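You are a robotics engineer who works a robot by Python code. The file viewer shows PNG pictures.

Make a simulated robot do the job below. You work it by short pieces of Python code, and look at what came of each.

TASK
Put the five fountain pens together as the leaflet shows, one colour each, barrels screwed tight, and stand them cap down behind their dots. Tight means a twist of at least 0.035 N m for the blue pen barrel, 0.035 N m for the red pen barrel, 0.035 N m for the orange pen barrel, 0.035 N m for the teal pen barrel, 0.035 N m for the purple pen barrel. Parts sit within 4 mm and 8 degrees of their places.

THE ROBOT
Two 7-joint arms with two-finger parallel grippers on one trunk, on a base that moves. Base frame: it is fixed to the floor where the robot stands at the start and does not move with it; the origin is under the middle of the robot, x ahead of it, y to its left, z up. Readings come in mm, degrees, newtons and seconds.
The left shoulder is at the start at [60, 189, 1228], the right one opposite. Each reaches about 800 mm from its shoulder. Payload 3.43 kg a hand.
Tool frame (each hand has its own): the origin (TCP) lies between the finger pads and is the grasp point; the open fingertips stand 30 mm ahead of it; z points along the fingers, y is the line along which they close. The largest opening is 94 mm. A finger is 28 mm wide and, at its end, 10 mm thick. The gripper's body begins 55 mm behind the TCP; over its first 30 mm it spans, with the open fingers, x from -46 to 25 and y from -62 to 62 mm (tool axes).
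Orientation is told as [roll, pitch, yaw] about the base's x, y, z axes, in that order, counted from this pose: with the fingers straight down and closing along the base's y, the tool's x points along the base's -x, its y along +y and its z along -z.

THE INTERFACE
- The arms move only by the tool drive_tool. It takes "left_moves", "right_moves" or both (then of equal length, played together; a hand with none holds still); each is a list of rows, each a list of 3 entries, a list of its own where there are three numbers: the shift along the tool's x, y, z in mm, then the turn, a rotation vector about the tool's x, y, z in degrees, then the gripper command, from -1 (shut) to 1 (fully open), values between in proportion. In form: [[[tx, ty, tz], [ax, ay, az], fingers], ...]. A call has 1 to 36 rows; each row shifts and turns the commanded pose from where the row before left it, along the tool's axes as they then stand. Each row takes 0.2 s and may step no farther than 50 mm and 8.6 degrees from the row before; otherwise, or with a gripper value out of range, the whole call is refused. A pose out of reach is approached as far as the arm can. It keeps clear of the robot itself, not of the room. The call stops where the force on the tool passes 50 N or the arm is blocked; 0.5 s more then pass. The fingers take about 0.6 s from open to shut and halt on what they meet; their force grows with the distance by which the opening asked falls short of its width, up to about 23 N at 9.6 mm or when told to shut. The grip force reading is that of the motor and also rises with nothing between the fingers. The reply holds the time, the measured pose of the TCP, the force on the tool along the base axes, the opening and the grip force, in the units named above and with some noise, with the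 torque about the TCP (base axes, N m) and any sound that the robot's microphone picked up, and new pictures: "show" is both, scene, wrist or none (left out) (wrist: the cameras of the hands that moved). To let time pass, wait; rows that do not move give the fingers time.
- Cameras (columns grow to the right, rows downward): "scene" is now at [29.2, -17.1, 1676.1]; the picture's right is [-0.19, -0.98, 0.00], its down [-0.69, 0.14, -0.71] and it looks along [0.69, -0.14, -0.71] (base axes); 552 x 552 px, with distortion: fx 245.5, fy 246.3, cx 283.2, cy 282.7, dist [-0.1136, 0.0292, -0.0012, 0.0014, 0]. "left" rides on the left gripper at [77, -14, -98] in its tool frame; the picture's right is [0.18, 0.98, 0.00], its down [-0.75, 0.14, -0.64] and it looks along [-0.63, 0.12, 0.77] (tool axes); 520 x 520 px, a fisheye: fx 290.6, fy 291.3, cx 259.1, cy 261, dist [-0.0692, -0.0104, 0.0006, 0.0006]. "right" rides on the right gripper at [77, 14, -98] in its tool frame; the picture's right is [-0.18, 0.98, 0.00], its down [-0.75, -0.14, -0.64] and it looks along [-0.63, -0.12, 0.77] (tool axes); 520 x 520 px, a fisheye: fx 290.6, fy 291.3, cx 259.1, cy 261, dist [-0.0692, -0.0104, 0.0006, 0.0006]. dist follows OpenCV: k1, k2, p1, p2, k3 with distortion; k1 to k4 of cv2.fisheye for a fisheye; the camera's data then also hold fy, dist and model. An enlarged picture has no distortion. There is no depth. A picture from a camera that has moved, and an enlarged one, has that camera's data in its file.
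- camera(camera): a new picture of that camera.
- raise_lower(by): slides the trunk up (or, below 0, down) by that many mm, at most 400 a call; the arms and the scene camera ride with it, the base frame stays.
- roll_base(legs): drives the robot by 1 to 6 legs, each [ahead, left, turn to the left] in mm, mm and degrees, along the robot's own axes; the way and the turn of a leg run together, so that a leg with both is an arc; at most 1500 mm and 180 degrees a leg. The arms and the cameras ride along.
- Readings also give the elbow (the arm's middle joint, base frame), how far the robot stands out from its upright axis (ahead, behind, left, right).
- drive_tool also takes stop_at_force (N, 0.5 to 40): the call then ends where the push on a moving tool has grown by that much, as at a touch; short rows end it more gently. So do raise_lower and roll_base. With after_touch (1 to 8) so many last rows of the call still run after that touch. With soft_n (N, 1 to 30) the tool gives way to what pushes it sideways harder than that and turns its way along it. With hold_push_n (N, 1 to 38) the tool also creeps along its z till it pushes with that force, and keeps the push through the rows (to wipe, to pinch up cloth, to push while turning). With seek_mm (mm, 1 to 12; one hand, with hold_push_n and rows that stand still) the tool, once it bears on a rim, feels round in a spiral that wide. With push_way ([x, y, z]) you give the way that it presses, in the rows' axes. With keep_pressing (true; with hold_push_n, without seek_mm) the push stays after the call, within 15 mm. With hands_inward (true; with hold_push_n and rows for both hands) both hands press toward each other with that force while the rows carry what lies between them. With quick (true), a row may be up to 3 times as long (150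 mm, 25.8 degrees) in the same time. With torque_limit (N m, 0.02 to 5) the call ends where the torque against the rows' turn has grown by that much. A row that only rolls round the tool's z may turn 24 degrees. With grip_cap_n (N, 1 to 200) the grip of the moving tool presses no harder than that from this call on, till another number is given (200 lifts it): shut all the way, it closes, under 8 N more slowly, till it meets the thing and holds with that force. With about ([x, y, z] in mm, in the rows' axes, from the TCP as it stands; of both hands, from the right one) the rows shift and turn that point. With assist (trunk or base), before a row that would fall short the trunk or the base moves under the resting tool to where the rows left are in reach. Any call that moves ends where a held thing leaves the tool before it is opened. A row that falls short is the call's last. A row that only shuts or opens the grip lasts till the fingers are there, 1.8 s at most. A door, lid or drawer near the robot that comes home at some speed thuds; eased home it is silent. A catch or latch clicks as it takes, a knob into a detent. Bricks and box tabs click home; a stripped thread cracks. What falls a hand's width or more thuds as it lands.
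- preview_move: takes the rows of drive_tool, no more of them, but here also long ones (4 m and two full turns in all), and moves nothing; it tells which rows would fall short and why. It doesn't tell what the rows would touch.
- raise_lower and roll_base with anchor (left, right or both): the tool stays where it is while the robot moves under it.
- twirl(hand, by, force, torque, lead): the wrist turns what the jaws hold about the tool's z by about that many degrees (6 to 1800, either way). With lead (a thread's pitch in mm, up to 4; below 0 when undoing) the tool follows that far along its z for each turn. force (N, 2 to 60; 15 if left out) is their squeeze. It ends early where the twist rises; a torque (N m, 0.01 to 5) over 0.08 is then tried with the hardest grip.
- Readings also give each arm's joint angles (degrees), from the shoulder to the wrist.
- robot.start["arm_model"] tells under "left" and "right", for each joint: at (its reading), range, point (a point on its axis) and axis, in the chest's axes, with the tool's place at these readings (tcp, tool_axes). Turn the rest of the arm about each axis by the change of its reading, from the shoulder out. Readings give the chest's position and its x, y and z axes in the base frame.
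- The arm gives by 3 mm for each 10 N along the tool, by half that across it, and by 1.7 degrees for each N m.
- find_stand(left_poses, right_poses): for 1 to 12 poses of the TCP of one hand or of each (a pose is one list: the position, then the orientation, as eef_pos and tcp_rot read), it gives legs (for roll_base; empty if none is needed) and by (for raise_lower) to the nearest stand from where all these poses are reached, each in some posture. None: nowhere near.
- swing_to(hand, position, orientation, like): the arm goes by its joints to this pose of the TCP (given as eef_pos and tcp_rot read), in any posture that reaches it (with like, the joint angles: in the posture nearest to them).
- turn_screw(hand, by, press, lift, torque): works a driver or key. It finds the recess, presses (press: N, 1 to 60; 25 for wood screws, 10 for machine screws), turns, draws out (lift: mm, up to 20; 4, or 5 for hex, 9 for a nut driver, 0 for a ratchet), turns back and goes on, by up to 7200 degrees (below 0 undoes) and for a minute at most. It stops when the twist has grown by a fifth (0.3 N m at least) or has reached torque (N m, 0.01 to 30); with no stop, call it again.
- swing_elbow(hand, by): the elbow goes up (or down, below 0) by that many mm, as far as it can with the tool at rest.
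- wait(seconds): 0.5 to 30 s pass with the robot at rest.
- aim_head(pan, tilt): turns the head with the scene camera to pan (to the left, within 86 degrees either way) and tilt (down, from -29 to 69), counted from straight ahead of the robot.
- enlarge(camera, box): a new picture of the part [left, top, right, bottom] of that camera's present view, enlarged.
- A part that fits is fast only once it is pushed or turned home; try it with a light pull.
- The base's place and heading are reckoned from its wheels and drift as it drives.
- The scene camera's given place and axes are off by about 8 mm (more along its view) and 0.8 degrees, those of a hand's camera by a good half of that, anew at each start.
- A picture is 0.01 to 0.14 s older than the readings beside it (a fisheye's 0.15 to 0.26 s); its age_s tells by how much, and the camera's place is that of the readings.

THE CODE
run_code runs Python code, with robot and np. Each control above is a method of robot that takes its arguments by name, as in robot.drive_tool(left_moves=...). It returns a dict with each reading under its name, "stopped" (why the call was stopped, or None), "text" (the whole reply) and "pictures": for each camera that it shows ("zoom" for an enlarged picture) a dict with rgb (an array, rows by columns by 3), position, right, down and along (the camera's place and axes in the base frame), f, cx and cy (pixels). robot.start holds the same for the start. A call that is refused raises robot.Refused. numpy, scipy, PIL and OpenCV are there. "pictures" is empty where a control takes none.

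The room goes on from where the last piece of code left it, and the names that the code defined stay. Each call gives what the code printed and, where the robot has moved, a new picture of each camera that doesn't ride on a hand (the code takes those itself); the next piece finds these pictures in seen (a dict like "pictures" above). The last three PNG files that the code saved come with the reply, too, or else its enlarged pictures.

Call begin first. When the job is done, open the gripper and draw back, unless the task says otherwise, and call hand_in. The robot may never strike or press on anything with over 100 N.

Request:
begin()

```text
The code runs in /workdir/runs/start0.
clock: 0.0
left_eef_pos: [393.3, 127.1, 989.9]
left_tcp_rot: [0.0, 0.1, 0.0]
left_contact_force: [-0.3, 0.1, -0.4]
left_ft_torque: [-0.02, -0.01, 0.01]
left_finger_gap: 93.9
left_finger_force: 0.2
left_joint angles: [-10.4, 26.5, 25.5, 109.0, 0.0, 18.9, 10.4]
left_elbow: [274.8, 151.7, 1437.4]
right_eef_pos: [320.3, -140.9, 1042.7]
right_tcp_rot: [0.0, 0.1, 0.0]
right_contact_force: [0.3, 0.3, 0.0]
right_ft_torque: [0.0, 0.0, -0.04]
right_finger_gap: 93.8
right_finger_force: 0.0
right_joint angles: [-10.3, 0.6, 39.4, 118.1, 0.0, 21.8, 10.3]
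right_elbow: [186.3, -163.6, 1485.7]
trunk travel left (down, up): [-800.0, 190.0]
robot x, y, heading: [2.0, -1.2, -0.0]
stands out: [440.0, 230.0, 265.0, 265.0]
chest position: [1.9, 0.1, 1226.6]
chest axes: [[1.0, 0.0, -0.0013], [0.0, 1.0, 0.0001], [0.0013, -0.0001, 1.0]]
head pan, tilt: [-11.0, 45.0]
at 0 s; pictures: scene
```

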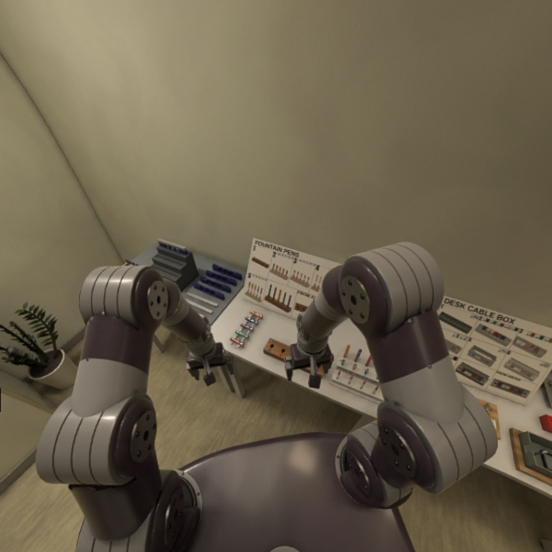

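```python
from PIL import Image
import cv2
print(robot.start.keys())
print(robot.start['arm_model'])
def save(p,name):
    Image.fromarray(p['rgb']).save(name)
r=robot.enlarge(camera='scene',box=[220,220,400,400]); save(r['pictures']['zoom'],'z1.png')
print(r['text'])
print({k:(v if k!='rgb' else v.shape) for k,v in r['pictures']['zoom'].items()})
r=robot.camera(camera='left'); save(r['pictures']['left'],'l.png')
print({k:(v if k!='rgb' else v.shape) for k,v in r['pictures']['left'].items()})
r=robot.camera(camera='right'); save(r['pictures']['right'],'r.png')
```

```text
dict_keys(['stopped', 'text', 'clock', 'left_eef_pos', 'left_tcp_rot', 'left_contact_force', 'left_ft_torque', 'left_finger_gap', 'left_finger_force', 'left_joint angles', 'left_elbow', 'right_eef_pos', 'right_tcp_rot', 'right_contact_force', 'right_ft_torque', 'right_finger_gap', 'right_finger_force', 'right_joint angles', 'right_elbow', 'trunk travel left (down, up)', 'robot x, y, heading', 'stands out', 'chest position', 'chest axes', 'head pan, tilt', 'pictures', 'arm_model'])
{'left': {'at': [-10.42, 26.48, 25.55, 109.03, 0.01, 18.93, 10.4], 'range': [[-129.0, 129.0], [-18.0, 155.0], [-26.0, 95.0], [2.0, 147.0], [-164.0, 164.0], [-115.0, 55.0], [-172.0, 172.0]], 'point': [[58.5, 188.9, -99.5], [58.4, 188.9, 0.5], [127.8, 176.1, 142.7], [271.8, 149.6, 213.2], [331.8, 138.6, 142.7], [390.8, 127.8, -31.2], [390.9, 127.8, -101.2]], 'axis': [[-0.0013, 0.0001, 1.0], [0.1808, 0.9835, 0.0002], [0.1808, 0.9835, 0.0002], [0.1808, 0.9835, 0.0002], [-0.3205, 0.0588, 0.9454], [0.1807, 0.9835, 0.0001], [-0.0015, 0.0002, 1.0]], 'slides': [False, False, False, False, False, False, False], 'tcp': [391.1, 127.8, -236.2], 'tool_axes': [[-1.0, 0.0001, -0.0015], [0.0001, 1.0, -0.0002], [0.0015, -0.0002, -1.0]]}, 'right':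 {'at': [-10.33, 0.55, 39.45, 118.15, -0.02, 21.84, 10.34], 'range': [[-129.0, 129.0], [-18.0, 155.0], [-26.0, 95.0], [2.0, 147.0], [-164.0, 164.0], [-115.0, 55.0], [-172.0, 172.0]], 'point': [[58.5, -188.7, -99.5], [58.4, -188.7, 0.5], [59.7, -188.5, 159.2], [186.1, -165.4, 258.7], [249.6, -153.8, 191.4], [317.1, -141.6, 20.8], [317.2, -141.6, -49.2]], 'axis': [[0.0013, -0.0001, -1.0], [-0.1793, 0.9838, -0.0003], [-0.1793, 0.9838, -0.0003], [-0.1793, 0.9838, -0.0003], [0.3674, 0.0667, -0.9277], [-0.1796, 0.9837, -0.0004], [0.0015, -0.0002, -1.0]], 'slides': [False, False, False, False, False, False, False], 'tcp': [317.4, -141.6, -184.2], 'tool_axes': [[-1.0, -0.0001, -0.0015], [-0.0001, 1.0, -0.0002], [0.0015, -0.0002, -1.0]]}}
2.93 times; it has an f, cx and cy of its own
{'position': array([  29.2,  -17.1, 1676.1]), 'right': array([-1.910e-01, -9.816e-01,  2.000e-04]), 'down': array([-0.695 ,  0.1351, -0.7062]), 'along': array([ 0.6932, -0.135 , -0.708 ]), 'f': 720.0, 'cx': 192.2, 'cy': 189.7, 'age_s': 0.037, 'rgb': (552, 552, 3)}
{'position': array([ 317.5,  113.2, 1087.6]), 'right': array([-1.846e-01,  9.828e-01, -3.000e-04]), 'down': array([0.7533, 0.1417, 0.6423]), 'along': array([ 0.6312,  0.1184, -0.7665]), 'f': 290.6, 'cx': 259.1, 'cy': 261.0, 'fy': 291.3, 'dist': array([-0.0692, -0.0104,  0.0006,  0.0006]), 'model': 'fisheye', 'age_s': 0.203, 'rgb': (520, 520, 3)}
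at 0 s; pictures: z1.png, l.png, r.png
```

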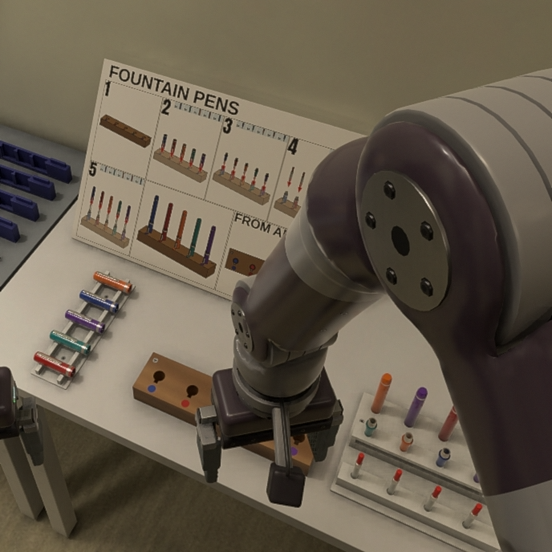

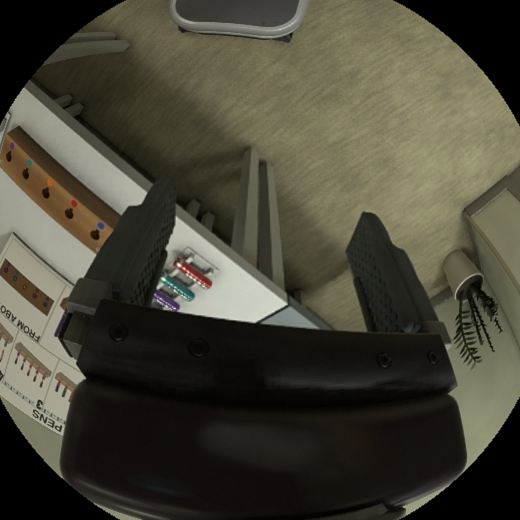

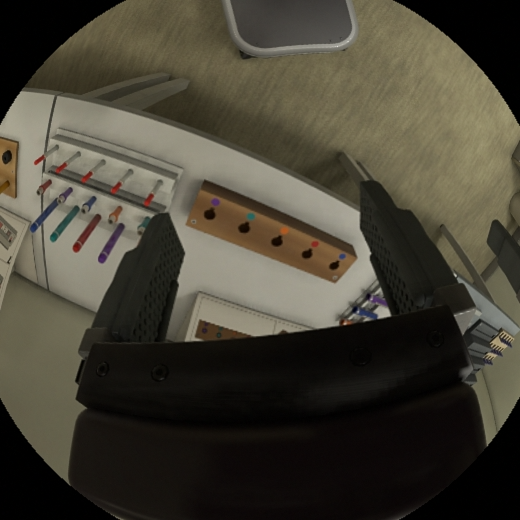

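```python
from scipy.spatial.transform import Rotation as Rot
R0=np.diag([-1.,1,-1])
def rpy2R(rpy): return Rot.from_euler('xyz',rpy,degrees=True).as_matrix()@R0
def R2rpy(R): return Rot.from_matrix(R@R0.T).as_euler('xyz',degrees=True)
def ray(p,uv):
    u,v=uv
    fx=p['f']; fy=p.get('fy',fx)
    K=np.array([[fx,0,p['cx']],[0,fy,p['cy']],[0,0,1.]])
    pt=np.array([[[u,v]]],float)
    if p.get('dist') is None: x,y=(u-p['cx'])/fx,(v-p['cy'])/fy
    elif p.get('model')=='fisheye': x,y=cv2.fisheye.undistortPoints(pt,K,np.array(p['dist']))[0,0]
    else: x,y=cv2.undistortPoints(pt,K,np.array(p['dist']))[0,0]
    d=np.array(p['right'])*x+np.array(p['down'])*y+np.array(p['along'])
    return np.array(p['position'],float),d/np.linalg.norm(d)
def onz(p,uv,z):
    o,d=ray(p,uv); return o+d*(z-o[2])/d[2]
def proj(p,X):
    X=np.atleast_2d(np.array(X,float))-np.array(p['position'])
    c=np.stack([X@np.array(p['right']),X@np.array(p['down']),X@np.array(p['along'])],1)
    fx=p['f']; fy=p.get('fy',fx)
    K=np.array([[fx,0,p['cx']],[0,fy,p['cy']],[0,0,1.]])
    if p.get('dist') is None: return np.stack([fx*c[:,0]/c[:,2]+p['cx'],fy*c[:,1]/c[:,2]+p['cy']],1)
    if p.get('model')=='fisheye': return cv2.fisheye.projectPoints(c[None],np.zeros(3),np.zeros(3),K,np.array(p['dist']))[0][0]
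    return cv2.projectPoints(c,np.zeros(3),np.zeros(3),K,np.array(p['dist']))[0][:,0]
def tri(obs):
    A=np.zeros((3,3));b=np.zeros(3);rs=[ray(p,uv) for p,uv in obs]
    for o,d in rs:
        M=np.eye(3)-np.outer(d,d);A+=M;b+=M@o
    X=np.linalg.solve(A,b)
    return X,[round(float(np.linalg.norm(np.cross(X-o,d))),2) for o,d in rs]
def zoom(cam,box,name):
    p=robot.enlarge(camera=cam,box=[int(b) for b in box])['pictures']['zoom']; save(p,name); return p
np.set_printoptions(precision=2,suppress=True,linewidth=150)
s0=robot.start['pictures']['scene']; r0=r['pictures']['right']
za=zoom('scene',[240,232,330,322],'z1.png')
zb=zoom('right',[20,110,200,290],'z2.png')
zc=zoom('right',[180,150,370,340],'z3.png')
```

```text
at 0 s; pictures: z1.png, z2.png, z3.png
```

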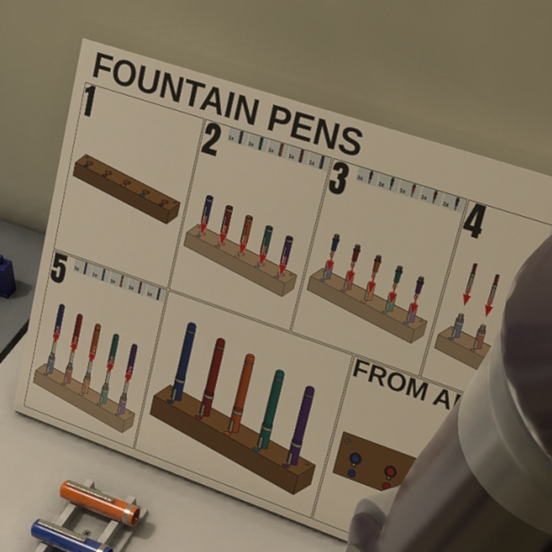

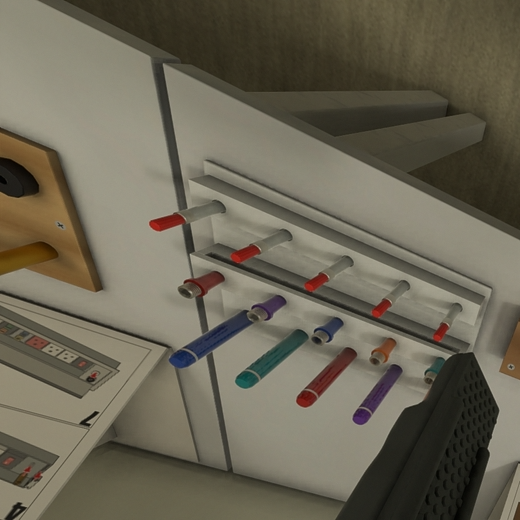

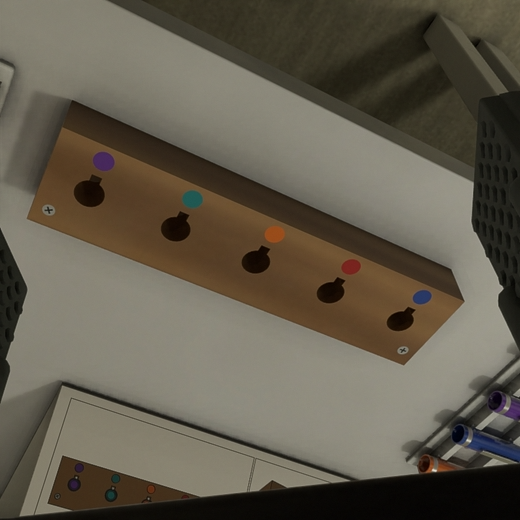

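```python
zs=zoom('scene',[220,220,400,400],'z1.png')
print(tri([(zs,(158,375)),(zc,(400,320))]))
print(tri([(zs,(192,391)),(zc,(331,292))]))
print(tri([(zs,(292,451)),(zc,(103,161))]))
print(tri([(zs,(152,389)),(zc,(422,297))]))
print(tri([(zs,(422,390)),(zb,(360,417))]))
print(tri([(zs,(360,455)),(zb,(439,338))]))
```

```text
(array([529.97, -68.88, 825.8 ]), [0.73, 0.73])
(array([ 491.95, -107.6 ,  837.41]), [0.85, 0.85])
(array([ 377.94, -202.03,  866.68]), [1.65, 1.65])
(array([506.96, -57.88, 834.11]), [1.29, 1.29])
(array([ 424.  , -385.56,  864.39]), [0.85, 0.85])
(array([ 363.7 , -282.43,  857.89]), [2.54, 2.54])
at 0 s; pictures: z1.png
```

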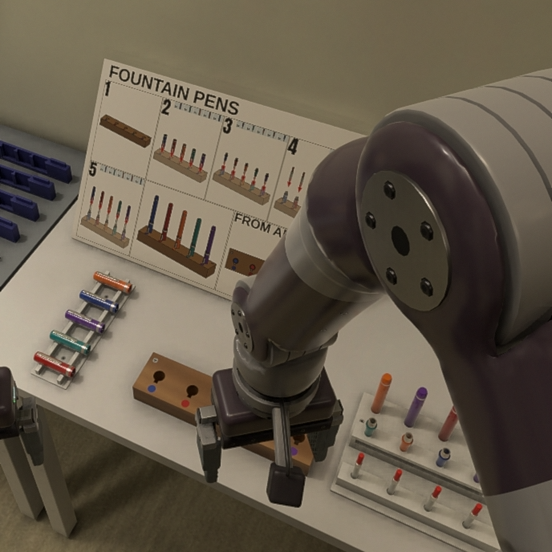

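```python
zl=zoom('left',[0,110,150,260],'z1.png')
zl2=zoom('left',[120,210,250,340],'z2.png')
```

```text
at 0 s; pictures: z1.png, z2.png
```

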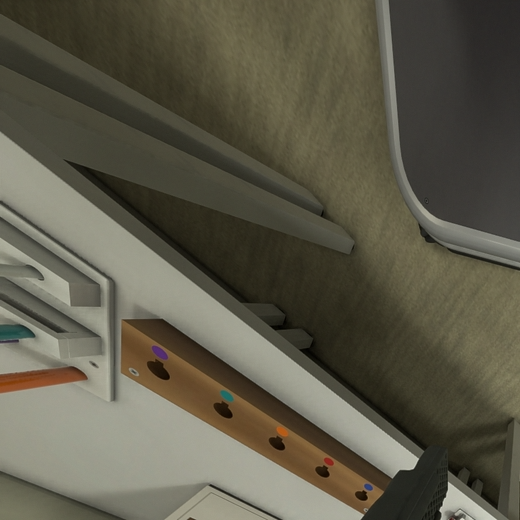

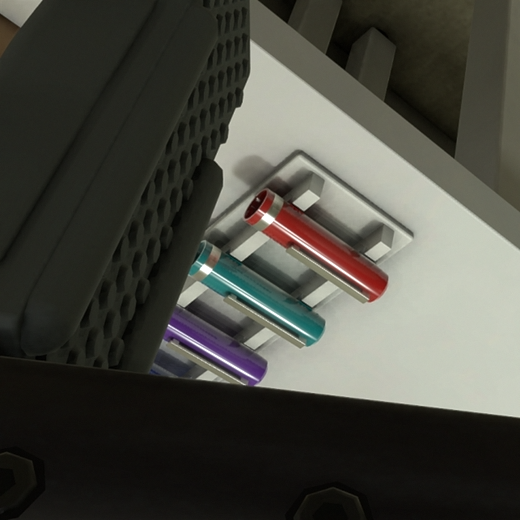

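```python
for a,b in [((160,353),(103,161)),((227,397),(192,199)),((282,432),(274,234)),((329,462),(351,267)),((368,487),(422,297))]:
    print(tri([(zl,a),(zc,b)]))
print(tri([(zl,(368,487)),(zc,(422,297)),(zs,(152,389))]))
print(tri([(zl2,(262,207)),(zs,(74,371))]))
print(tri([(zl2,(380,286)),(zs,(36,357))]))
print(tri([(zl2,(414,237)),(zs,(31,374))]))
```

```text
(array([ 405.56, -215.07,  811.78]), [0.21, 0.21])
(array([ 436.14, -174.65,  812.06]), [0.01, 0.01])
(array([ 465.8, -134.4,  812.3]), [0.39, 0.39])
(array([496.09, -93.82, 812.26]), [0.72, 0.72])
(array([525.04, -53.9 , 813.06]), [1.02, 1.02])
(array([522.14, -55.23, 813.49]), [2.46, 3.04, 4.9])
(array([585.34,  46.1 , 785.65]), [4.11, 4.11])
(array([606.32,  95.49, 801.22]), [3.3, 3.3])
(array([589.63, 105.58, 787.58]), [3.86, 3.86])
at 0 s; pictures: none, as the robot has not moved
```

```python
r=robot.roll_base(legs=[[0,0,-36.5],[0,170,0]])
print(r['text'])
r=robot.aim_head(pan=0,tilt=55)
print(r['text'])
```

```text
clock: 3.7
left_eef_pos: [496.0, 9.3, 990.8]
left_tcp_rot: [0.0, 0.1, -36.5]
left_contact_force: [0.8, 0.3, 0.4]
left_ft_torque: [-0.01, -0.01, 0.01]
left_finger_gap: 93.9
left_finger_force: 0.0
left_joint angles: [-10.4, 26.5, 25.5, 109.0, 0.1, 19.0, 10.3]
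left_elbow: [411.9, 95.8, 1442.0]
right_eef_pos: [277.1, -162.0, 1043.0]
right_tcp_rot: [-0.1, 0.1, -36.4]
right_contact_force: [-0.4, -1.2, -0.6]
right_ft_torque: [-0.04, 0.05, -0.01]
right_finger_gap: 93.8
right_finger_force: 0.0
right_joint angles: [-10.4, 0.6, 39.4, 118.1, 0.0, 22.0, 10.4]
right_elbow: [157.7, -103.8, 1487.0]
trunk travel left (down, up): [-800.0, 190.0]
robot x, y, heading: [104.6, 140.4, -36.6]
stands out: [440.0, 249.0, 266.0, 264.0]
chest position: [106.6, 138.8, 1226.9]
chest axes: [[0.8039, -0.5948, -0.0013], [0.5948, 0.8039, -0.0011], [0.0017, 0.0001, 1.0]]
head pan, tilt: [-11.0, 45.0]
clock: 4.8
left_eef_pos: [496.4, 8.0, 990.7]
left_tcp_rot: [0.1, 0.1, -36.5]
left_contact_force: [-0.5, 0.8, -0.5]
left_ft_torque: [-0.01, 0.02, -0.03]
left_finger_gap: 93.9
left_finger_force: 0.0
left_joint angles: [-10.4, 26.5, 25.5, 109.0, 0.0, 19.1, 10.4]
left_elbow: [411.9, 95.8, 1442.0]
right_eef_pos: [277.6, -164.4, 1042.5]
right_tcp_rot: [0.0, 0.1, -36.4]
right_contact_force: [0.1, 0.4, -0.3]
right_ft_torque: [-0.03, -0.02, 0.04]
right_finger_gap: 93.8
right_finger_force: 0.1
right_joint angles: [-10.3, 0.6, 39.4, 118.1, 0.0, 22.0, 10.3]
right_elbow: [157.7, -103.8, 1487.0]
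trunk travel left (down, up): [-800.0, 190.0]
robot x, y, heading: [104.5, 140.3, -36.6]
stands out: [440.0, 249.0, 265.0, 265.0]
chest position: [104.0, 138.6, 1228.1]
chest axes: [[0.8038, -0.5949, -0.0013], [0.5949, 0.8038, 0.0], [0.001, -0.0008, 1.0]]
head pan, tilt: [0.0, 55.0]
at 5 s; pictures: scene
```

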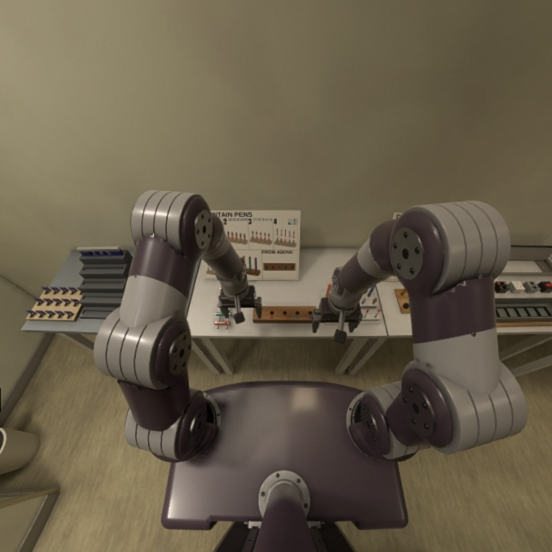

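```python
O=np.array([104.5,140.3,0]); HB=-36.55
RB=Rot.from_euler('z',HB,degrees=True).as_matrix()
def toB(X): return (np.array(X,float)-O)@RB
def fromB(X): return np.array(X,float)@RB.T+O
def picB(p):
    q=dict(p); q['position']=toB(p['position'])
    for k in ('right','down','along'): q[k]=np.array(p[k])@RB
    return q
S={'r':r}; GR={'left':1.0,'right':1.0}
def upd(r):
    S['r']=r; return r
def pose(h,r=None):
    r=r or S['r']
    return toB(r[h+'_eef_pos']), RB.T@rpy2R(r[h+'_tcp_rot'])
def zoom(cam,box,name=None):
    p=robot.enlarge(camera=cam,box=[int(round(b)) for b in box])['pictures']['zoom']
    if name: save(p,name)
    return picB(p)
def cam(c,name=None):
    p=robot.camera(camera=c)['pictures'][c]
    if name: save(p,name)
    return picB(p)
def st(h,r=None):
    r=r or S['r']; p,R=pose(h,r)
    print(h,'t',r['clock'],'p',p,'rpy',R2rpy(R),'F',np.array(r[h+'_contact_force'])@RB,'T',np.array(r[h+'_ft_torque'])@RB,'gap',r[h+'_finger_gap'],'gf',r[h+'_finger_force'],'stop',r['stopped'])
def mkrows(p0,Ra,p1,Rb,g,step=30,astep=7,n=None):
    rv=Rot.from_matrix(Ra.T@Rb).as_rotvec(degrees=True)
    if n is None: n=max(1,int(np.ceil(np.linalg.norm(p1-p0)/step)),int(np.ceil(np.linalg.norm(rv)/astep)))
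    rows=[];R=Ra.copy();dR=Rot.from_rotvec(rv/n,degrees=True).as_matrix()
    for i in range(n):
        rows.append([(R.T@((p1-p0)/n)).tolist(),(rv/n).tolist(),float(g)]); R=R@dR
    return rows
def move(h,p=None,R=None,g=None,step=30,astep=7,quiet=False,**kw):
    p0,Ra=pose(h)
    p=p0 if p is None else np.array(p,float); R=Ra if R is None else R
    if g is not None: GR[h]=g
    rows=mkrows(p0,Ra,p,R,GR[h],step,astep)
    for i in range(0,len(rows),36):
        r=upd(robot.drive_tool(**{h+'_moves':rows[i:i+36]},**kw))
        if r['stopped']: break
    if not quiet or r['stopped']: st(h)
    return r
za=zoom('scene',[250,205,305,260],'z1.png')
zb=zoom('scene',[245,235,305,295],'z2.png')
zc=zoom('scene',[205,205,260,260],'z3.png')
```

```text
at 5 s; pictures: z1.png, z2.png, z3.png
```

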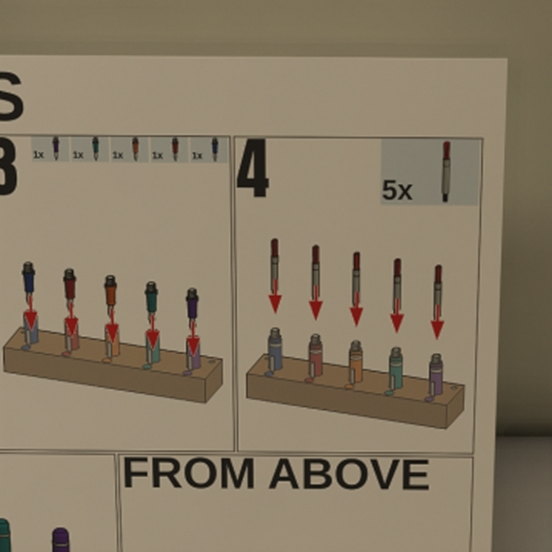

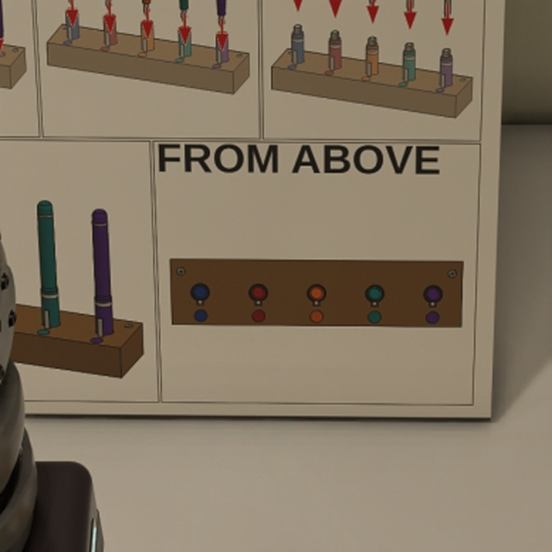

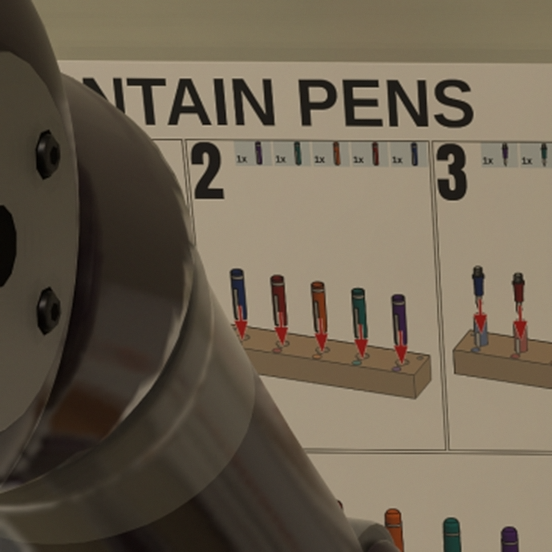

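```python
import time
for i in range(4):
    upd(robot.wait(seconds=0.5)); st('left'); st('right')
move('left',[440,230,930],R0)
move('right',[430,-230,1000],R0)
pl=cam('left','l.png'); pr=cam('right','r.png')
```

```text
left t 5.3 p [393.62 127.1  990.7 ] rpy [0.1  0.1  0.05] F [-0.44 -0.08 -0.9 ] T [-0.01  0.    0.  ] gap 93.9 gf 0.1 stop None
right t 5.3 p [ 320.51 -141.69 1042.5 ] rpy [0.   0.1  0.15] F [-0.06 -0.42 -0.9 ] T [-0.03 -0.01 -0.01] gap 93.8 gf 0.1 stop None
left t 5.8 p [393.62 127.1  990.7 ] rpy [0.1  0.1  0.05] F [0.44 0.08 0.1 ] T [-0.01  0.02 -0.02] gap 93.9 gf 0.1 stop None
right t 5.8 p [ 320.51 -141.69 1042.5 ] rpy [0.   0.1  0.15] F [ 1.5  -0.01  0.7 ] T [-0.    0.02 -0.01] gap 93.8 gf 0.1 stop None
left t 6.3 p [393.62 127.1  990.7 ] rpy [0.1  0.1  0.05] F [ 0.68 -0.74 -0.4 ] T [-0.    0.02  0.02] gap 93.9 gf 0.0 stop None
right t 6.3 p [ 320.51 -141.69 1042.5 ] rpy [0.   0.1  0.15] F [-0.18 -0.26  1.1 ] T [ 0.   -0.04 -0.01] gap 93.8 gf 0.0 stop None
left t 6.8 p [393.62 127.1  990.7 ] rpy [0.1  0.1  0.05] F [ 0.04 -0.22  0.4 ] T [-0.03  0.01  0.  ] gap 93.9 gf 0.0 stop None
right t 6.8 p [ 320.51 -141.69 1042.5 ] rpy [0.   0.1  0.15] F [0.86 0.52 0.  ] T [-0.01  0.02 -0.03] gap 93.8 gf 0.1 stop None
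left t 8.7 p [439.78 230.91 929.8 ] rpy [0.1  0.1  0.05] F [-0.38 -0.66 -0.3 ] T [ 0.    0.01 -0.02] gap 93.9 gf 0.2 stop None
right t 10.3 p [ 428.33 -233.06 1000.4 ] rpy [0.   0.2  0.15] F [ 0.32  0.24 -0.4 ] T [-0.02 -0.   -0.02] gap 93.8 gf 0.0 stop None
at 10 s; pictures: scene, l.png, r.png
```

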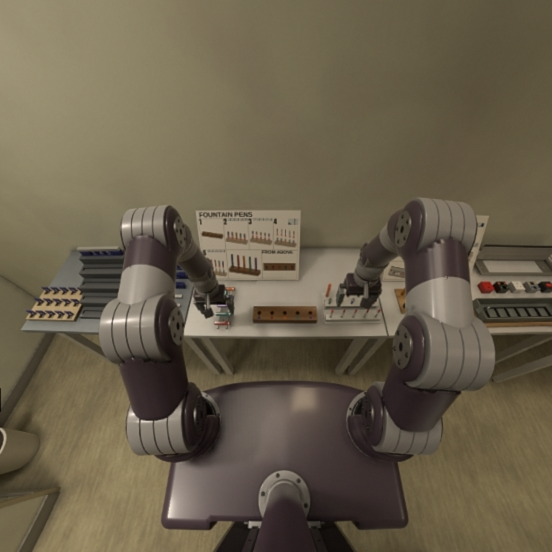

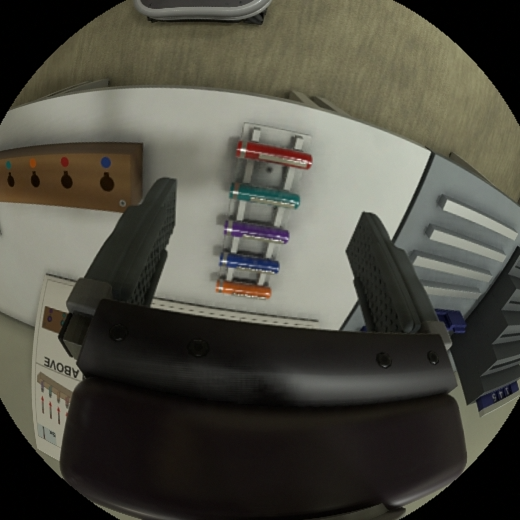

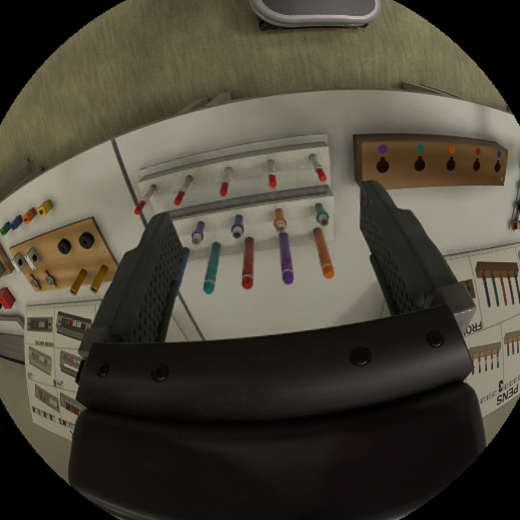

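```python
za=zoom('left',[185,115,335,265],'z1.png')
zb=zoom('right',[200,140,350,290],'z2.png')
zc=zoom('scene',[195,205,255,285],'z3.png')
```

```text
at 10 s; pictures: z1.png, z2.png, z3.png
```

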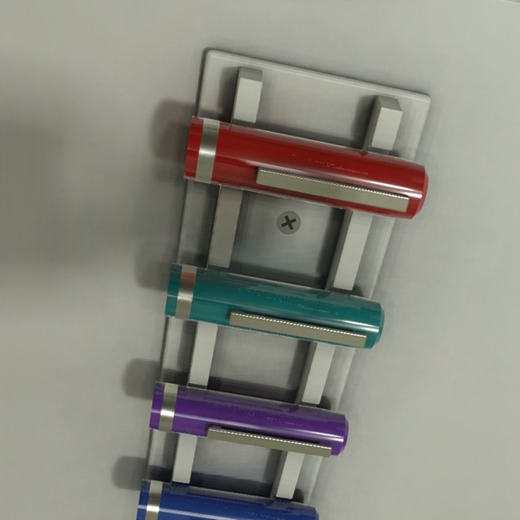

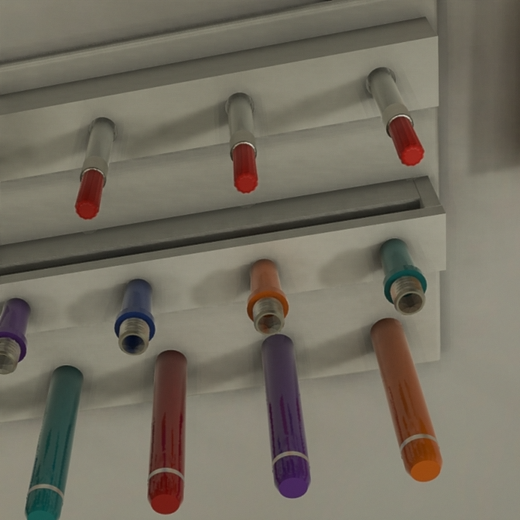

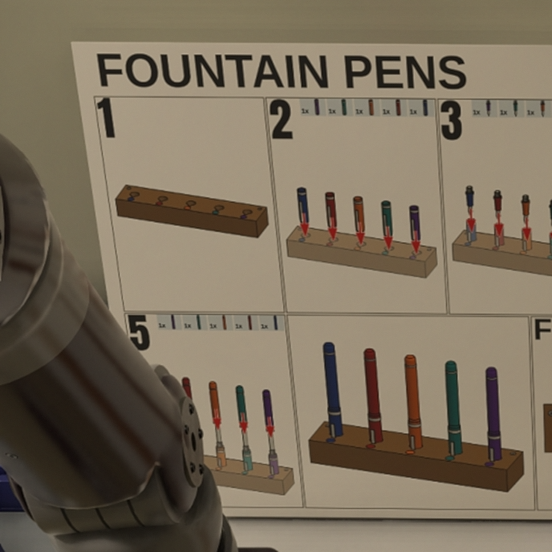

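```python
def Rt(yaw=0,pitch=0,roll=0):
    # bench-frame orientation: roll about x, pitch about y, yaw about z
    return rpy2R([roll,pitch,yaw])
COL=['blue','red','orange','teal','purple']
DOT=np.array([toB([525.04,-53.9,812]),toB([496.09,-93.82,812]),toB([465.8,-134.4,812]),toB([436.14,-174.65,812]),toB([405.56,-215.07,812])])
print(DOT)
move('left',[450,40,900],Rt())
pl=cam('left','l.png')
print(proj(pl,DOT))
za=zoom('left',[100,100,400,260],'z1.png')
print(za['rgb'].shape)
uv=proj(za,DOT);print(uv)
```

```text
[[ 453.49   94.43  812.  ]
 [ 454.     45.12  812.  ]
 [ 453.84   -5.51  812.  ]
 [ 453.98  -55.51  812.  ]
 [ 453.48 -106.19  812.  ]]
left t 12.7 p [450.53  39.09 901.4 ] rpy [0.1  0.1  0.05] F [0.66 0.12 0.1 ] T [-0.03  0.   -0.01] gap 93.9 gf 0.1 stop None
[[334.68 191.97]
 [268.29 179.22]
 [196.41 168.58]
 [131.27 163.13]
 [ 77.63 161.07]]
(520, 520, 3)
[[383.65 309.25]
 [293.51 294.12]
 [195.52 276.33]
 [ 92.42 258.23]
 [-19.48 237.27]]
at 13 s; pictures: scene, l.png, z1.png
```

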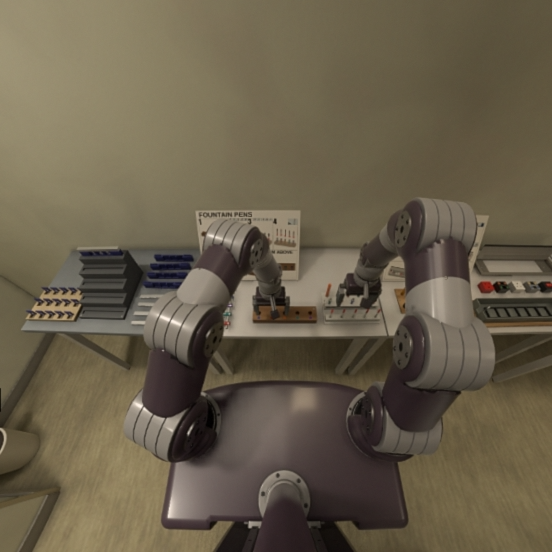

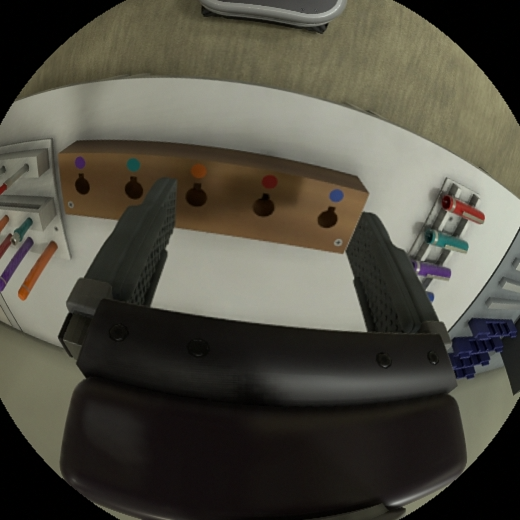

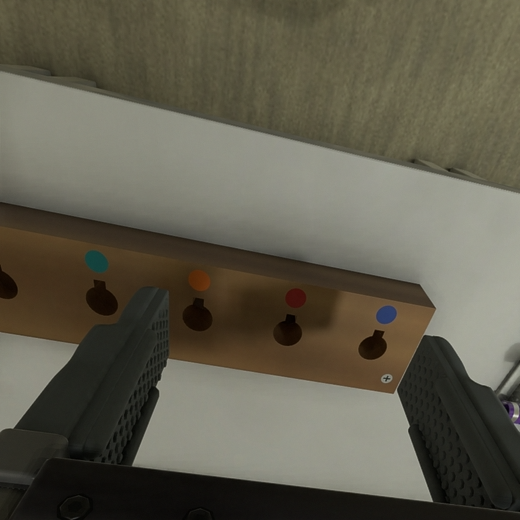

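```python
def rectify(p,c,ex,ey,half,res=0.1):
    hx,hy=(half,half) if np.isscalar(half) else half
    gx=np.arange(-hx,hx+1e-6,res); gy=np.arange(-hy,hy+1e-6,res)
    GX,GY=np.meshgrid(gx,gy)
    X=np.array(c)+GX[...,None]*np.array(ex)+GY[...,None]*np.array(ey)
    uv=proj(p,X.reshape(-1,3)).reshape(GX.shape+(2,)).astype(np.float32)
    return cv2.remap(p['rgb'],uv[...,0],uv[...,1],cv2.INTER_CUBIC),X
def zoomat(c,X,half_mm,name=None,p=None,corr=False):
    p=p or cam(c)
    uv=proj(p,X)[0]; d=np.linalg.norm(np.array(X)-p['position'])
    h=max(20,half_mm/d*290)
    if not(h<uv[0]<520-h and h<uv[1]<520-h): return None
    return zoom(c,[uv[0]-h,uv[1]-h,uv[0]+h,uv[1]+h],name)
def finddot(z,X,ci):
    im,G=rectify(z,X,[0,-1,0],[-1,0,0],11,0.1)
    f=cv2.GaussianBlur(im.astype(np.float32),(0,0),2)+6
    r,g,b=f[...,0],f[...,1],f[...,2]
    sc=[np.log(b/r),np.log(r/g),np.log(r/b),np.log(g/r),np.log(b/g)][ci]
    k=np.zeros((71,71),np.float32);cv2.circle(k,(35,35),35,1,-1);k/=k.sum()
    m=cv2.filter2D(sc,-1,k); m[:45]=m[-45:]=-9; m[:,:45]=m[:,-45:]=-9
    j,i=np.unravel_index(m.argmax(),m.shape)
    YY,XX=np.mgrid[:m.shape[0],:m.shape[1]]; rr=np.hypot(XX-i,YY-j)
    fg=np.median(f[rr<25],0); ring=(rr>62)&(rr<75); bg=np.median(f[ring],0)
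    ch=f/f.sum(2,keepdims=True); cf=fg/fg.sum(); cb=bg/bg.sum()
    a=((ch-cb)@(cf-cb))/((cf-cb)@(cf-cb))
    M=((a>0.5)&(rr<70)).astype(np.uint8)
    M=cv2.morphologyEx(M,cv2.MORPH_OPEN,np.ones((9,9),np.uint8))
    n,lab=cv2.connectedComponents(M)
    if lab[j,i]==0: return None,im,None
    M=(lab==lab[j,i]).astype(np.uint8)
    cs=max(cv2.findContours(M,cv2.RETR_EXTERNAL,cv2.CHAIN_APPROX_NONE)[0],key=len)[:,0].astype(float)
    A=np.c_[2*cs,np.ones(len(cs))]; s=np.linalg.lstsq(A,(cs**2).sum(1),rcond=None)[0]; rad=np.sqrt(s[2]+s[0]**2+s[1]**2)
    err=np.std(np.hypot(*(cs-s[:2]).T))
    P=G[0,0]+s[0]*(G[0,1]-G[0,0])+s[1]*(G[1,0]-G[0,0])
    im=im.copy(); cv2.circle(im,(int(s[0]),int(s[1])),int(rad),(255,255,255),1)
    return P,im,(rad/10,err/10)
OBS={'left':[],'right':[]}
def dotview(h):
    p=cam(h); ims=[]; out=[]
    for ci in range(5):
        z=zoomat(h,DOT[ci],16,p=p)
        im=np.zeros((221,221,3),np.uint8)
        if z is not None:
            P,im,q=finddot(z,DOT[ci],ci)
            if P is not None and 4.0<q[0]<5.8 and q[1]<0.22:
                o,d=ray(z,proj(z,P)[0]); Rc=np.c_[z['right'],z['down'],z['along']]
                OBS[h].append((ci,o,Rc,Rc.T@d,pose(h))); out.append((ci,np.round(P-DOT[ci],1)[:2].tolist(),round(q[0],2),round(q[1],2)))
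            else: im=im//2
        ims.append(im)
    print(out)
    return np.hstack(ims)
t0=time.time()
Image.fromarray(dotview('left')).save('d.png'); print(time.time()-t0)
```

```text
[(0, [2.8, 2.5], np.float64(5.42), np.float64(0.03)), (1, [1.9, 1.5], np.float64(5.39), np.float64(0.05)), (2, [1.8, 1.8], np.float64(5.43), np.float64(0.04)), (3, [1.3, 1.7], np.float64(5.39), np.float64(0.04)), (4, [1.4, 2.3], np.float64(5.4), np.float64(0.03))]
7.886583566665649
at 13 s; pictures: d.png
```

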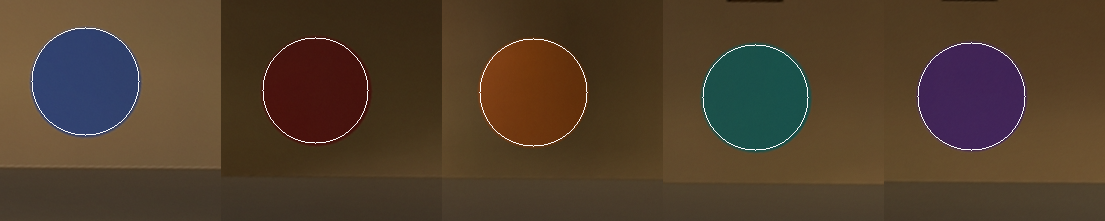

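```python
ims=[]
for p_,R_ in [([470,30,890],Rt(45)),([460,40,895],Rt(90)),([470,40,890],Rt(-45)),([460,40,900],Rt(-90)),([480,30,900],Rt(0,-25)),([440,30,880],Rt(0,20))]:
    move('left',p_,R_); upd(robot.wait(seconds=0.5))
    ims.append(dotview('left'))
Image.fromarray(np.vstack(ims)[::2,::2]).save('d.png')
print(S['r']['left_joint angles'])
```

```text
left t 14.5 p [469.35  33.   891.2 ] rpy [ 0.    0.1  44.95] F [ 0.8  0.1 -0.5] T [-0.   -0.01  0.  ] gap 93.9 gf 0.1 stop None
[(0, [0.8, 0.3], np.float64(5.41), np.float64(0.04)), (1, [0.0, -0.6], np.float64(5.32), np.float64(0.07)), (2, [0.1, -0.1], np.float64(5.41), np.float64(0.1)), (3, [-0.4, -0.8], np.float64(5.46), np.float64(0.06))]
left t 16.8 p [460.96  37.61 893.9 ] rpy [-0.2   0.3  90.15] F [ 0.24 -0.82  0.2 ] T [-0.   -0.01 -0.01] gap 93.9 gf 0.0 stop None
[(0, [1.5, -5.5], np.float64(5.41), np.float64(0.04)), (1, [0.8, -5.8], np.float64(5.42), np.float64(0.08)), (2, [0.9, -5.4], np.float64(5.43), np.float64(0.11)), (3, [0.3, -5.8], np.float64(5.44), np.float64(0.09))]
left t 21.7 p [470.7   41.59 888.4 ] rpy [ -0.1    0.   -44.85] F [ 0.71  0.9  -0.8 ] T [0.   0.01 0.02] gap 93.9 gf 0.0 stop None
[(0, [6.0, 3.9], np.float64(5.39), np.float64(0.16)), (1, [5.2, 2.6], np.float64(5.43), np.float64(0.04)), (2, [5.0, 2.9], np.float64(5.43), np.float64(0.05))]
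left t 24.0 p [460.37  39.91 902.1 ] rpy [ -0.3    0.2  -90.25] F [0.54 0.28 0.2 ] T [ 0.03 -0.01  0.  ] gap 93.9 gf 0.1 stop None
[]
left t 27.7 p [478.93  29.15 899.8 ] rpy [ -0.2  -25.5    0.35] F [-0.42 -0.44 -0.1 ] T [-0.01 -0.03 -0.01] gap 93.9 gf 0.0 stop None
[(0, [1.2, 2.5], np.float64(5.42), np.float64(0.03)), (1, [0.4, 1.6], np.float64(5.39), np.float64(0.03)), (2, [0.3, 1.9], np.float64(5.41), np.float64(0.07)), (3, [-0.2, 1.8], np.float64(5.37), np.float64(0.04)), (4, [0.1, 2.5], np.float64(5.4), np.float64(0.04))]
left t 30.7 p [462.73  28.84 890.7 ] rpy [ 0.3  -6.9   0.15] F [0.24 0.18 1.1 ] T [-0.01 -0.01 -0.03] gap 93.9 gf 0.1 stop None
[(0, [1.7, 3.1], np.float64(5.42), np.float64(0.03)), (1, [1.0, 2.1], np.float64(5.35), np.float64(0.03)), (2, [0.9, 2.5], np.float64(5.37), np.float64(0.06)), (3, [0.5, 2.4], np.float64(5.39), np.float64(0.04)), (4, [0.8, 3.0], np.float64(5.43), np.float64(0.04))]
[-22.9, 68.1, -12.2, 107.8, 163.6, -10.3, -141.0]
at 31 s; pictures: scene, d.png
```

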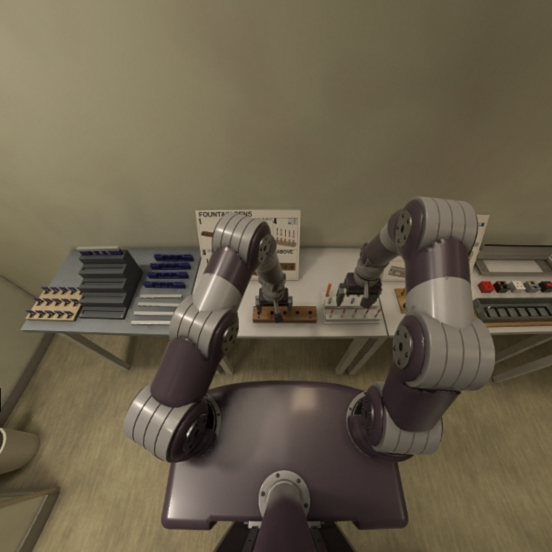

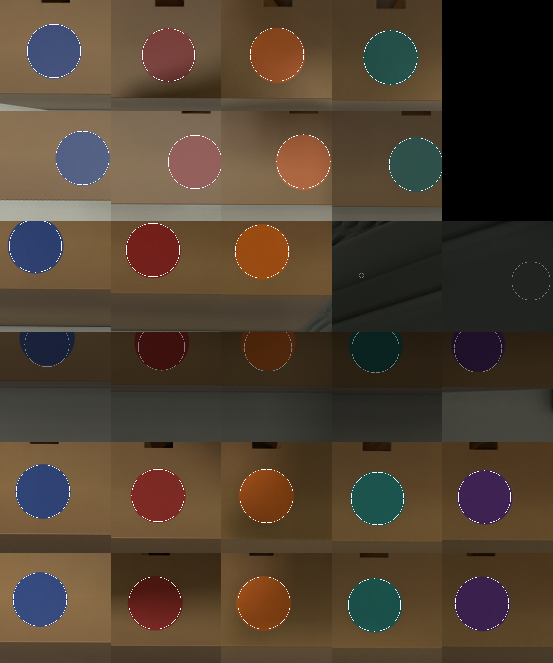

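```python
from scipy.optimize import least_squares
AM=robot.start['arm_model']
def fk(h,q,full=False):
    m=AM[h]; R=np.eye(3); t=np.zeros(3); pts=[]
    for i in range(7):
        a=np.array(m['axis'][i]); a=a/np.linalg.norm(a); p=np.array(m['point'][i])
        pts.append(R@p+t)
        Ri=Rot.from_rotvec(a*np.radians(q[i]-m['at'][i])).as_matrix()
        t=R@(p-Ri@p)+t; R=R@Ri
    P=R@np.array(m['tcp'])+t; RR=R@np.array(m['tool_axes']).T
    r=S['r']; Cc=RB.T@np.array(r['chest axes']).T; cp=toB(r['chest position'])
    if full: return Cc@P+cp, Cc@RR, np.array(pts)@Cc.T+cp
    return Cc@P+cp, Cc@RR
def ik(h,p,R,q0,w=0.02):
    rg=np.array(AM[h]['range']); q0=np.clip(np.array(q0,float),rg[:,0]+3.1,rg[:,1]-3.1)
    def f(q):
        P,RR=fk(h,q); return np.r_[P-p,Rot.from_matrix(RR.T@R).as_rotvec(degrees=True)*3,(q-q0)*w]
    s=least_squares(f,q0,bounds=(rg[:,0]+3,rg[:,1]-3)); return s.x,np.abs(s.fun[:6]).max()
def swing(h,p,R,like=None):
    kw={} if like is None else {'like':[float(x) for x in like]}
    r=upd(robot.swing_to(hand=h,position=fromB(p).tolist(),orientation=R2rpy(RB@R).tolist(),**kw)); st(h); print(r[h+'_joint angles']); return r
for h in ('left','right'):
    P,RR=fk(h,S['r'][h+'_joint angles']); print(P,R2rpy(RR)); st(h)
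def calib(hs):
    def f(x):
        D=x[:15].reshape(5,3); res=[]
        for k,h in enumerate(hs):
            dt=x[15+6*k:18+6*k]; dR=Rot.from_rotvec(x[18+6*k:21+6*k],degrees=True).as_matrix()
            for ci,o,Rc,dc,_ in OBS[h]:
                oo=o+Rc@dt; d=Rc@dR@dc; v=D[ci]-oo
                res+=list(Rc.T@(v-d*(v@d)))
            res+=list(dt*0.02)+list(x[18+6*k:21+6*k]*0.1)
        return np.array(res)
    s=least_squares(f,np.r_[DOT.ravel(),np.zeros(6*len(hs))]); return s
s=calib(['left']); print(s.x[:15].reshape(5,3),s.x[15:]); print(np.std(s.fun)); print(s.fun[:-6].reshape(-1,3))
```

```text
[460.45  28.62 891.31] [ 0.2  -6.99  0.15]
left t 31.2 p [463.01  28.8  890.9 ] rpy [ 0.3  -7.    0.15] F [-0.24  0.32 -0.4 ] T [-0.    0.04  0.01] gap 93.9 gf 0.0 stop None
[ 427.1  -234.29 1000.44] [0.03 0.04 0.04]
right t 31.2 p [ 428.56 -233.88 1000.5 ] rpy [0.   0.1  0.15] F [-0.36  0.48  0.2 ] T [-0.01  0.01  0.  ] gap 93.8 gf 0.1 stop None
[[ 459.3    91.47  813.52]
 [ 458.91   42.79  813.52]
 [ 458.6    -5.91  813.51]
 [ 458.11  -54.45  813.46]
 [ 457.04 -102.37  814.53]] [-3.05 -2.21  5.67 -0.97 -0.37 -0.06]
0.27417073151857485
[[ 0.34 -0.08 -0.12]
 [ 0.26 -0.03 -0.05]
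 [ 0.27  0.01  0.01]
 [ 0.31 -0.04  0.07]
 [ 0.26 -0.16  0.05]
 [ 0.1  -0.87 -0.04]
 [-0.06 -0.76 -0.13]
 [-0.18 -0.91 -0.39]
 [-0.22 -0.62 -0.47]
 [-0.3   0.46 -0.01]
 [-0.23  0.47  0.11]
 [-0.05  0.47  0.25]
 [-0.03  0.28  0.27]
 [-0.08  0.24  0.07]
 [-0.05  0.07 -0.03]
 [ 0.12 -0.04 -0.02]
 [ 0.16 -0.19 -0.12]
 [ 0.18 -0.14 -0.07]
 [ 0.23 -0.06  0.04]
 [ 0.29 -0.08  0.12]
 [ 0.09 -0.06  0.05]
 [-0.18  0.51  0.21]
 [-0.26  0.43  0.15]
 [-0.29  0.49  0.1 ]
 [-0.25  0.38 -0.01]
 [-0.28  0.25 -0.18]]
at 31 s; pictures: none, as the robot has not moved
```

```python
p,R=pose('left')
move('left',[450,60,990],R)
q,e=ik('left',[450,100,990],Rt(),[-10,30,25,100,0,25,10]);print(q,e)
swing('left',[450,100,990],Rt(),q)
for i in range(3):
    upd(robot.wait(seconds=0.5)); st('left'); print(S['r']['chest position'],S['r']['robot x, y, heading'],S['r']['left_joint angles'])
for d in ([0,-30,0],[0,30,0],[0,0,30],[0,0,-30]):
    upd(robot.drive_tool(left_moves=[[d,[0,0,0],1]])); st('left')
    for i in range(2):
        upd(robot.wait(seconds=0.5)); st('left'); print(S['r']['chest position'],S['r']['robot x, y, heading'],S['r']['left_joint angles'])
```

```text
left t 32.1 p [459.66  37.51 914.8 ] rpy [ 0.3  -7.    0.15] F [-0.12 -0.34 -0.3 ] T [-0.02 -0.03  0.01] gap 93.9 gf 0.3 stop None
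[-12.49  33.57  22.91  95.02   0.06  28.44  12.39] 0.001335056982169978
left t 35.6 p [450.92  99.5  989.7 ] rpy [-0.1   0.2   0.15] F [-0.34 -0.38 -0.9 ] T [0.02 0.02 0.  ] gap 93.9 gf 0.1 stop None
[-12.6, 56.5, -26.9, 122.3, 0.1, 28.2, 12.6]
left t 36.1 p [451.06  99.48 989.6 ] rpy [-0.1   0.2   0.15] F [-0.06 -0.42  0.  ] T [-0.01  0.03  0.01] gap 93.9 gf 0.1 stop None
[105.7, 137.8, 1209.7] [104.5, 140.3, -36.6] [-12.6, 56.5, -26.9, 122.3, 0.2, 28.2, 12.6]
left t 36.6 p [451.06  99.48 989.6 ] rpy [-0.1   0.2   0.15] F [ 0.44 -0.42  0.2 ] T [ 0.01 -0.   -0.01] gap 93.9 gf 0.0 stop None
[105.7, 137.8, 1209.7] [104.5, 140.3, -36.6] [-12.6, 56.5, -26.9, 122.3, 0.2, 28.2, 12.6]
left t 37.2 p [450.98  99.42 989.6 ] rpy [-0.1   0.2   0.15] F [ 0.36  0.02 -0.5 ] T [-0.05  0.05  0.03] gap 93.9 gf 0.0 stop None
[105.7, 137.8, 1209.7] [104.5, 140.3, -36.6] [-12.6, 56.5, -26.9, 122.3, 0.2, 28.2, 12.6]
left t 37.9 p [448.72  69.74 988.8 ] rpy [-0.1   0.2   0.15] F [-0.52 -0.14 -0.1 ] T [ 0.01 -0.01  0.  ] gap 93.9 gf 0.0 stop None
left t 38.4 p [448.98  69.55 988.7 ] rpy [-0.1   0.2   0.15] F [-0.5  0.   0.2] T [-0.    0.02 -0.01] gap 93.9 gf 0.1 stop None
[104.3, 138.0, 1220.6] [104.5, 140.3, -36.6] [-16.9, 58.1, -25.6, 119.7, 0.2, 27.9, 16.8]
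left t 38.9 p [448.98  69.55 988.7 ] rpy [-0.1   0.2   0.15] F [-0.06  0.08  0.  ] T [ 0.01 -0.   -0.02] gap 93.9 gf 0.1 stop None
[104.3, 138.0, 1220.6] [104.5, 140.3, -36.6] [-16.9, 58.1, -25.6, 119.7, 0.2, 27.9, 16.8]
left t 40.2 p [450.52  98.71 990.1 ] rpy [-0.1   0.2   0.15] F [0.24 0.18 0.5 ] T [ 0.02 -0.01  0.01] gap 93.9 gf 0.1 stop None
left t 40.7 p [450.5   98.57 990.  ] rpy [-0.1   0.2   0.15] F [ 0.16 -0.38 -0.4 ] T [-0.01 -0.02  0.  ] gap 93.9 gf 0.1 stop None
[105.8, 137.6, 1227.3] [104.5, 140.3, -36.6] [-12.7, 58.1, -24.2, 120.7, 0.2, 25.6, 12.7]
left t 41.2 p [450.56  98.49 990.  ] rpy [-0.1   0.2   0.15] F [ 0.04  0.28 -0.2 ] T [-0.03  0.02  0.03] gap 93.9 gf 0.0 stop None
[105.8, 137.6, 1227.3] [104.5, 140.3, -36.6] [-12.7, 58.1, -24.2, 120.7, 0.2, 25.6, 12.7]
left t 42.5 p [449.8   98.67 958.6 ] rpy [-0.1   0.2   0.15] F [ 0.1 -0.3 -0.5] T [-0.   -0.01  0.  ] gap 93.9 gf 0.2 stop None
left t 43.0 p [450.13  98.05 959.3 ] rpy [-0.1   0.2   0.15] F [0.04 0.28 0.7 ] T [ 0.02  0.   -0.02] gap 93.9 gf 0.0 stop None
[105.8, 137.5, 1227.3] [104.5, 140.3, -36.6] [-13.0, 61.9, -22.4, 119.1, 0.2, 21.5, 12.9]
left t 43.5 p [450.07  98.13 959.4 ] rpy [-0.1   0.2   0.15] F [-0.64 -0.48  0.1 ] T [-0.02 -0.    0.  ] gap 93.9 gf 0.1 stop None
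[105.8, 137.5, 1227.3] [104.5, 140.3, -36.6] [-13.0, 61.9, -22.4, 119.1, 0.2, 21.5, 12.8]
left t 44.2 p [449.26  98.39 990.3 ] rpy [-0.1   0.2   0.15] F [0.02 0.64 0.2 ] T [ 0.01 -0.02  0.  ] gap 93.9 gf 0.1 stop None
left t 44.7 p [449.2   98.47 990.5 ] rpy [-0.1   0.2   0.15] F [ 0.62 -0.16 -1.  ] T [-0.01 -0.01  0.01] gap 93.9 gf 0.0 stop None
[105.6, 137.7, 1227.3] [104.5, 140.3, -36.6] [-12.9, 57.5, -23.1, 120.3, 0.2, 25.3, 12.8]
left t 45.2 p [449.2   98.47 990.4 ] rpy [-0.1   0.2   0.15] F [ 0.84 -0.62 -0.7 ] T [-0.03  0.02  0.02] gap 93.9 gf 0.0 stop None
[105.7, 137.6, 1227.3] [104.5, 140.3, -36.6] [-12.9, 57.5, -23.1, 120.3, 0.2, 25.3, 12.8]
at 45 s; pictures: scene
```

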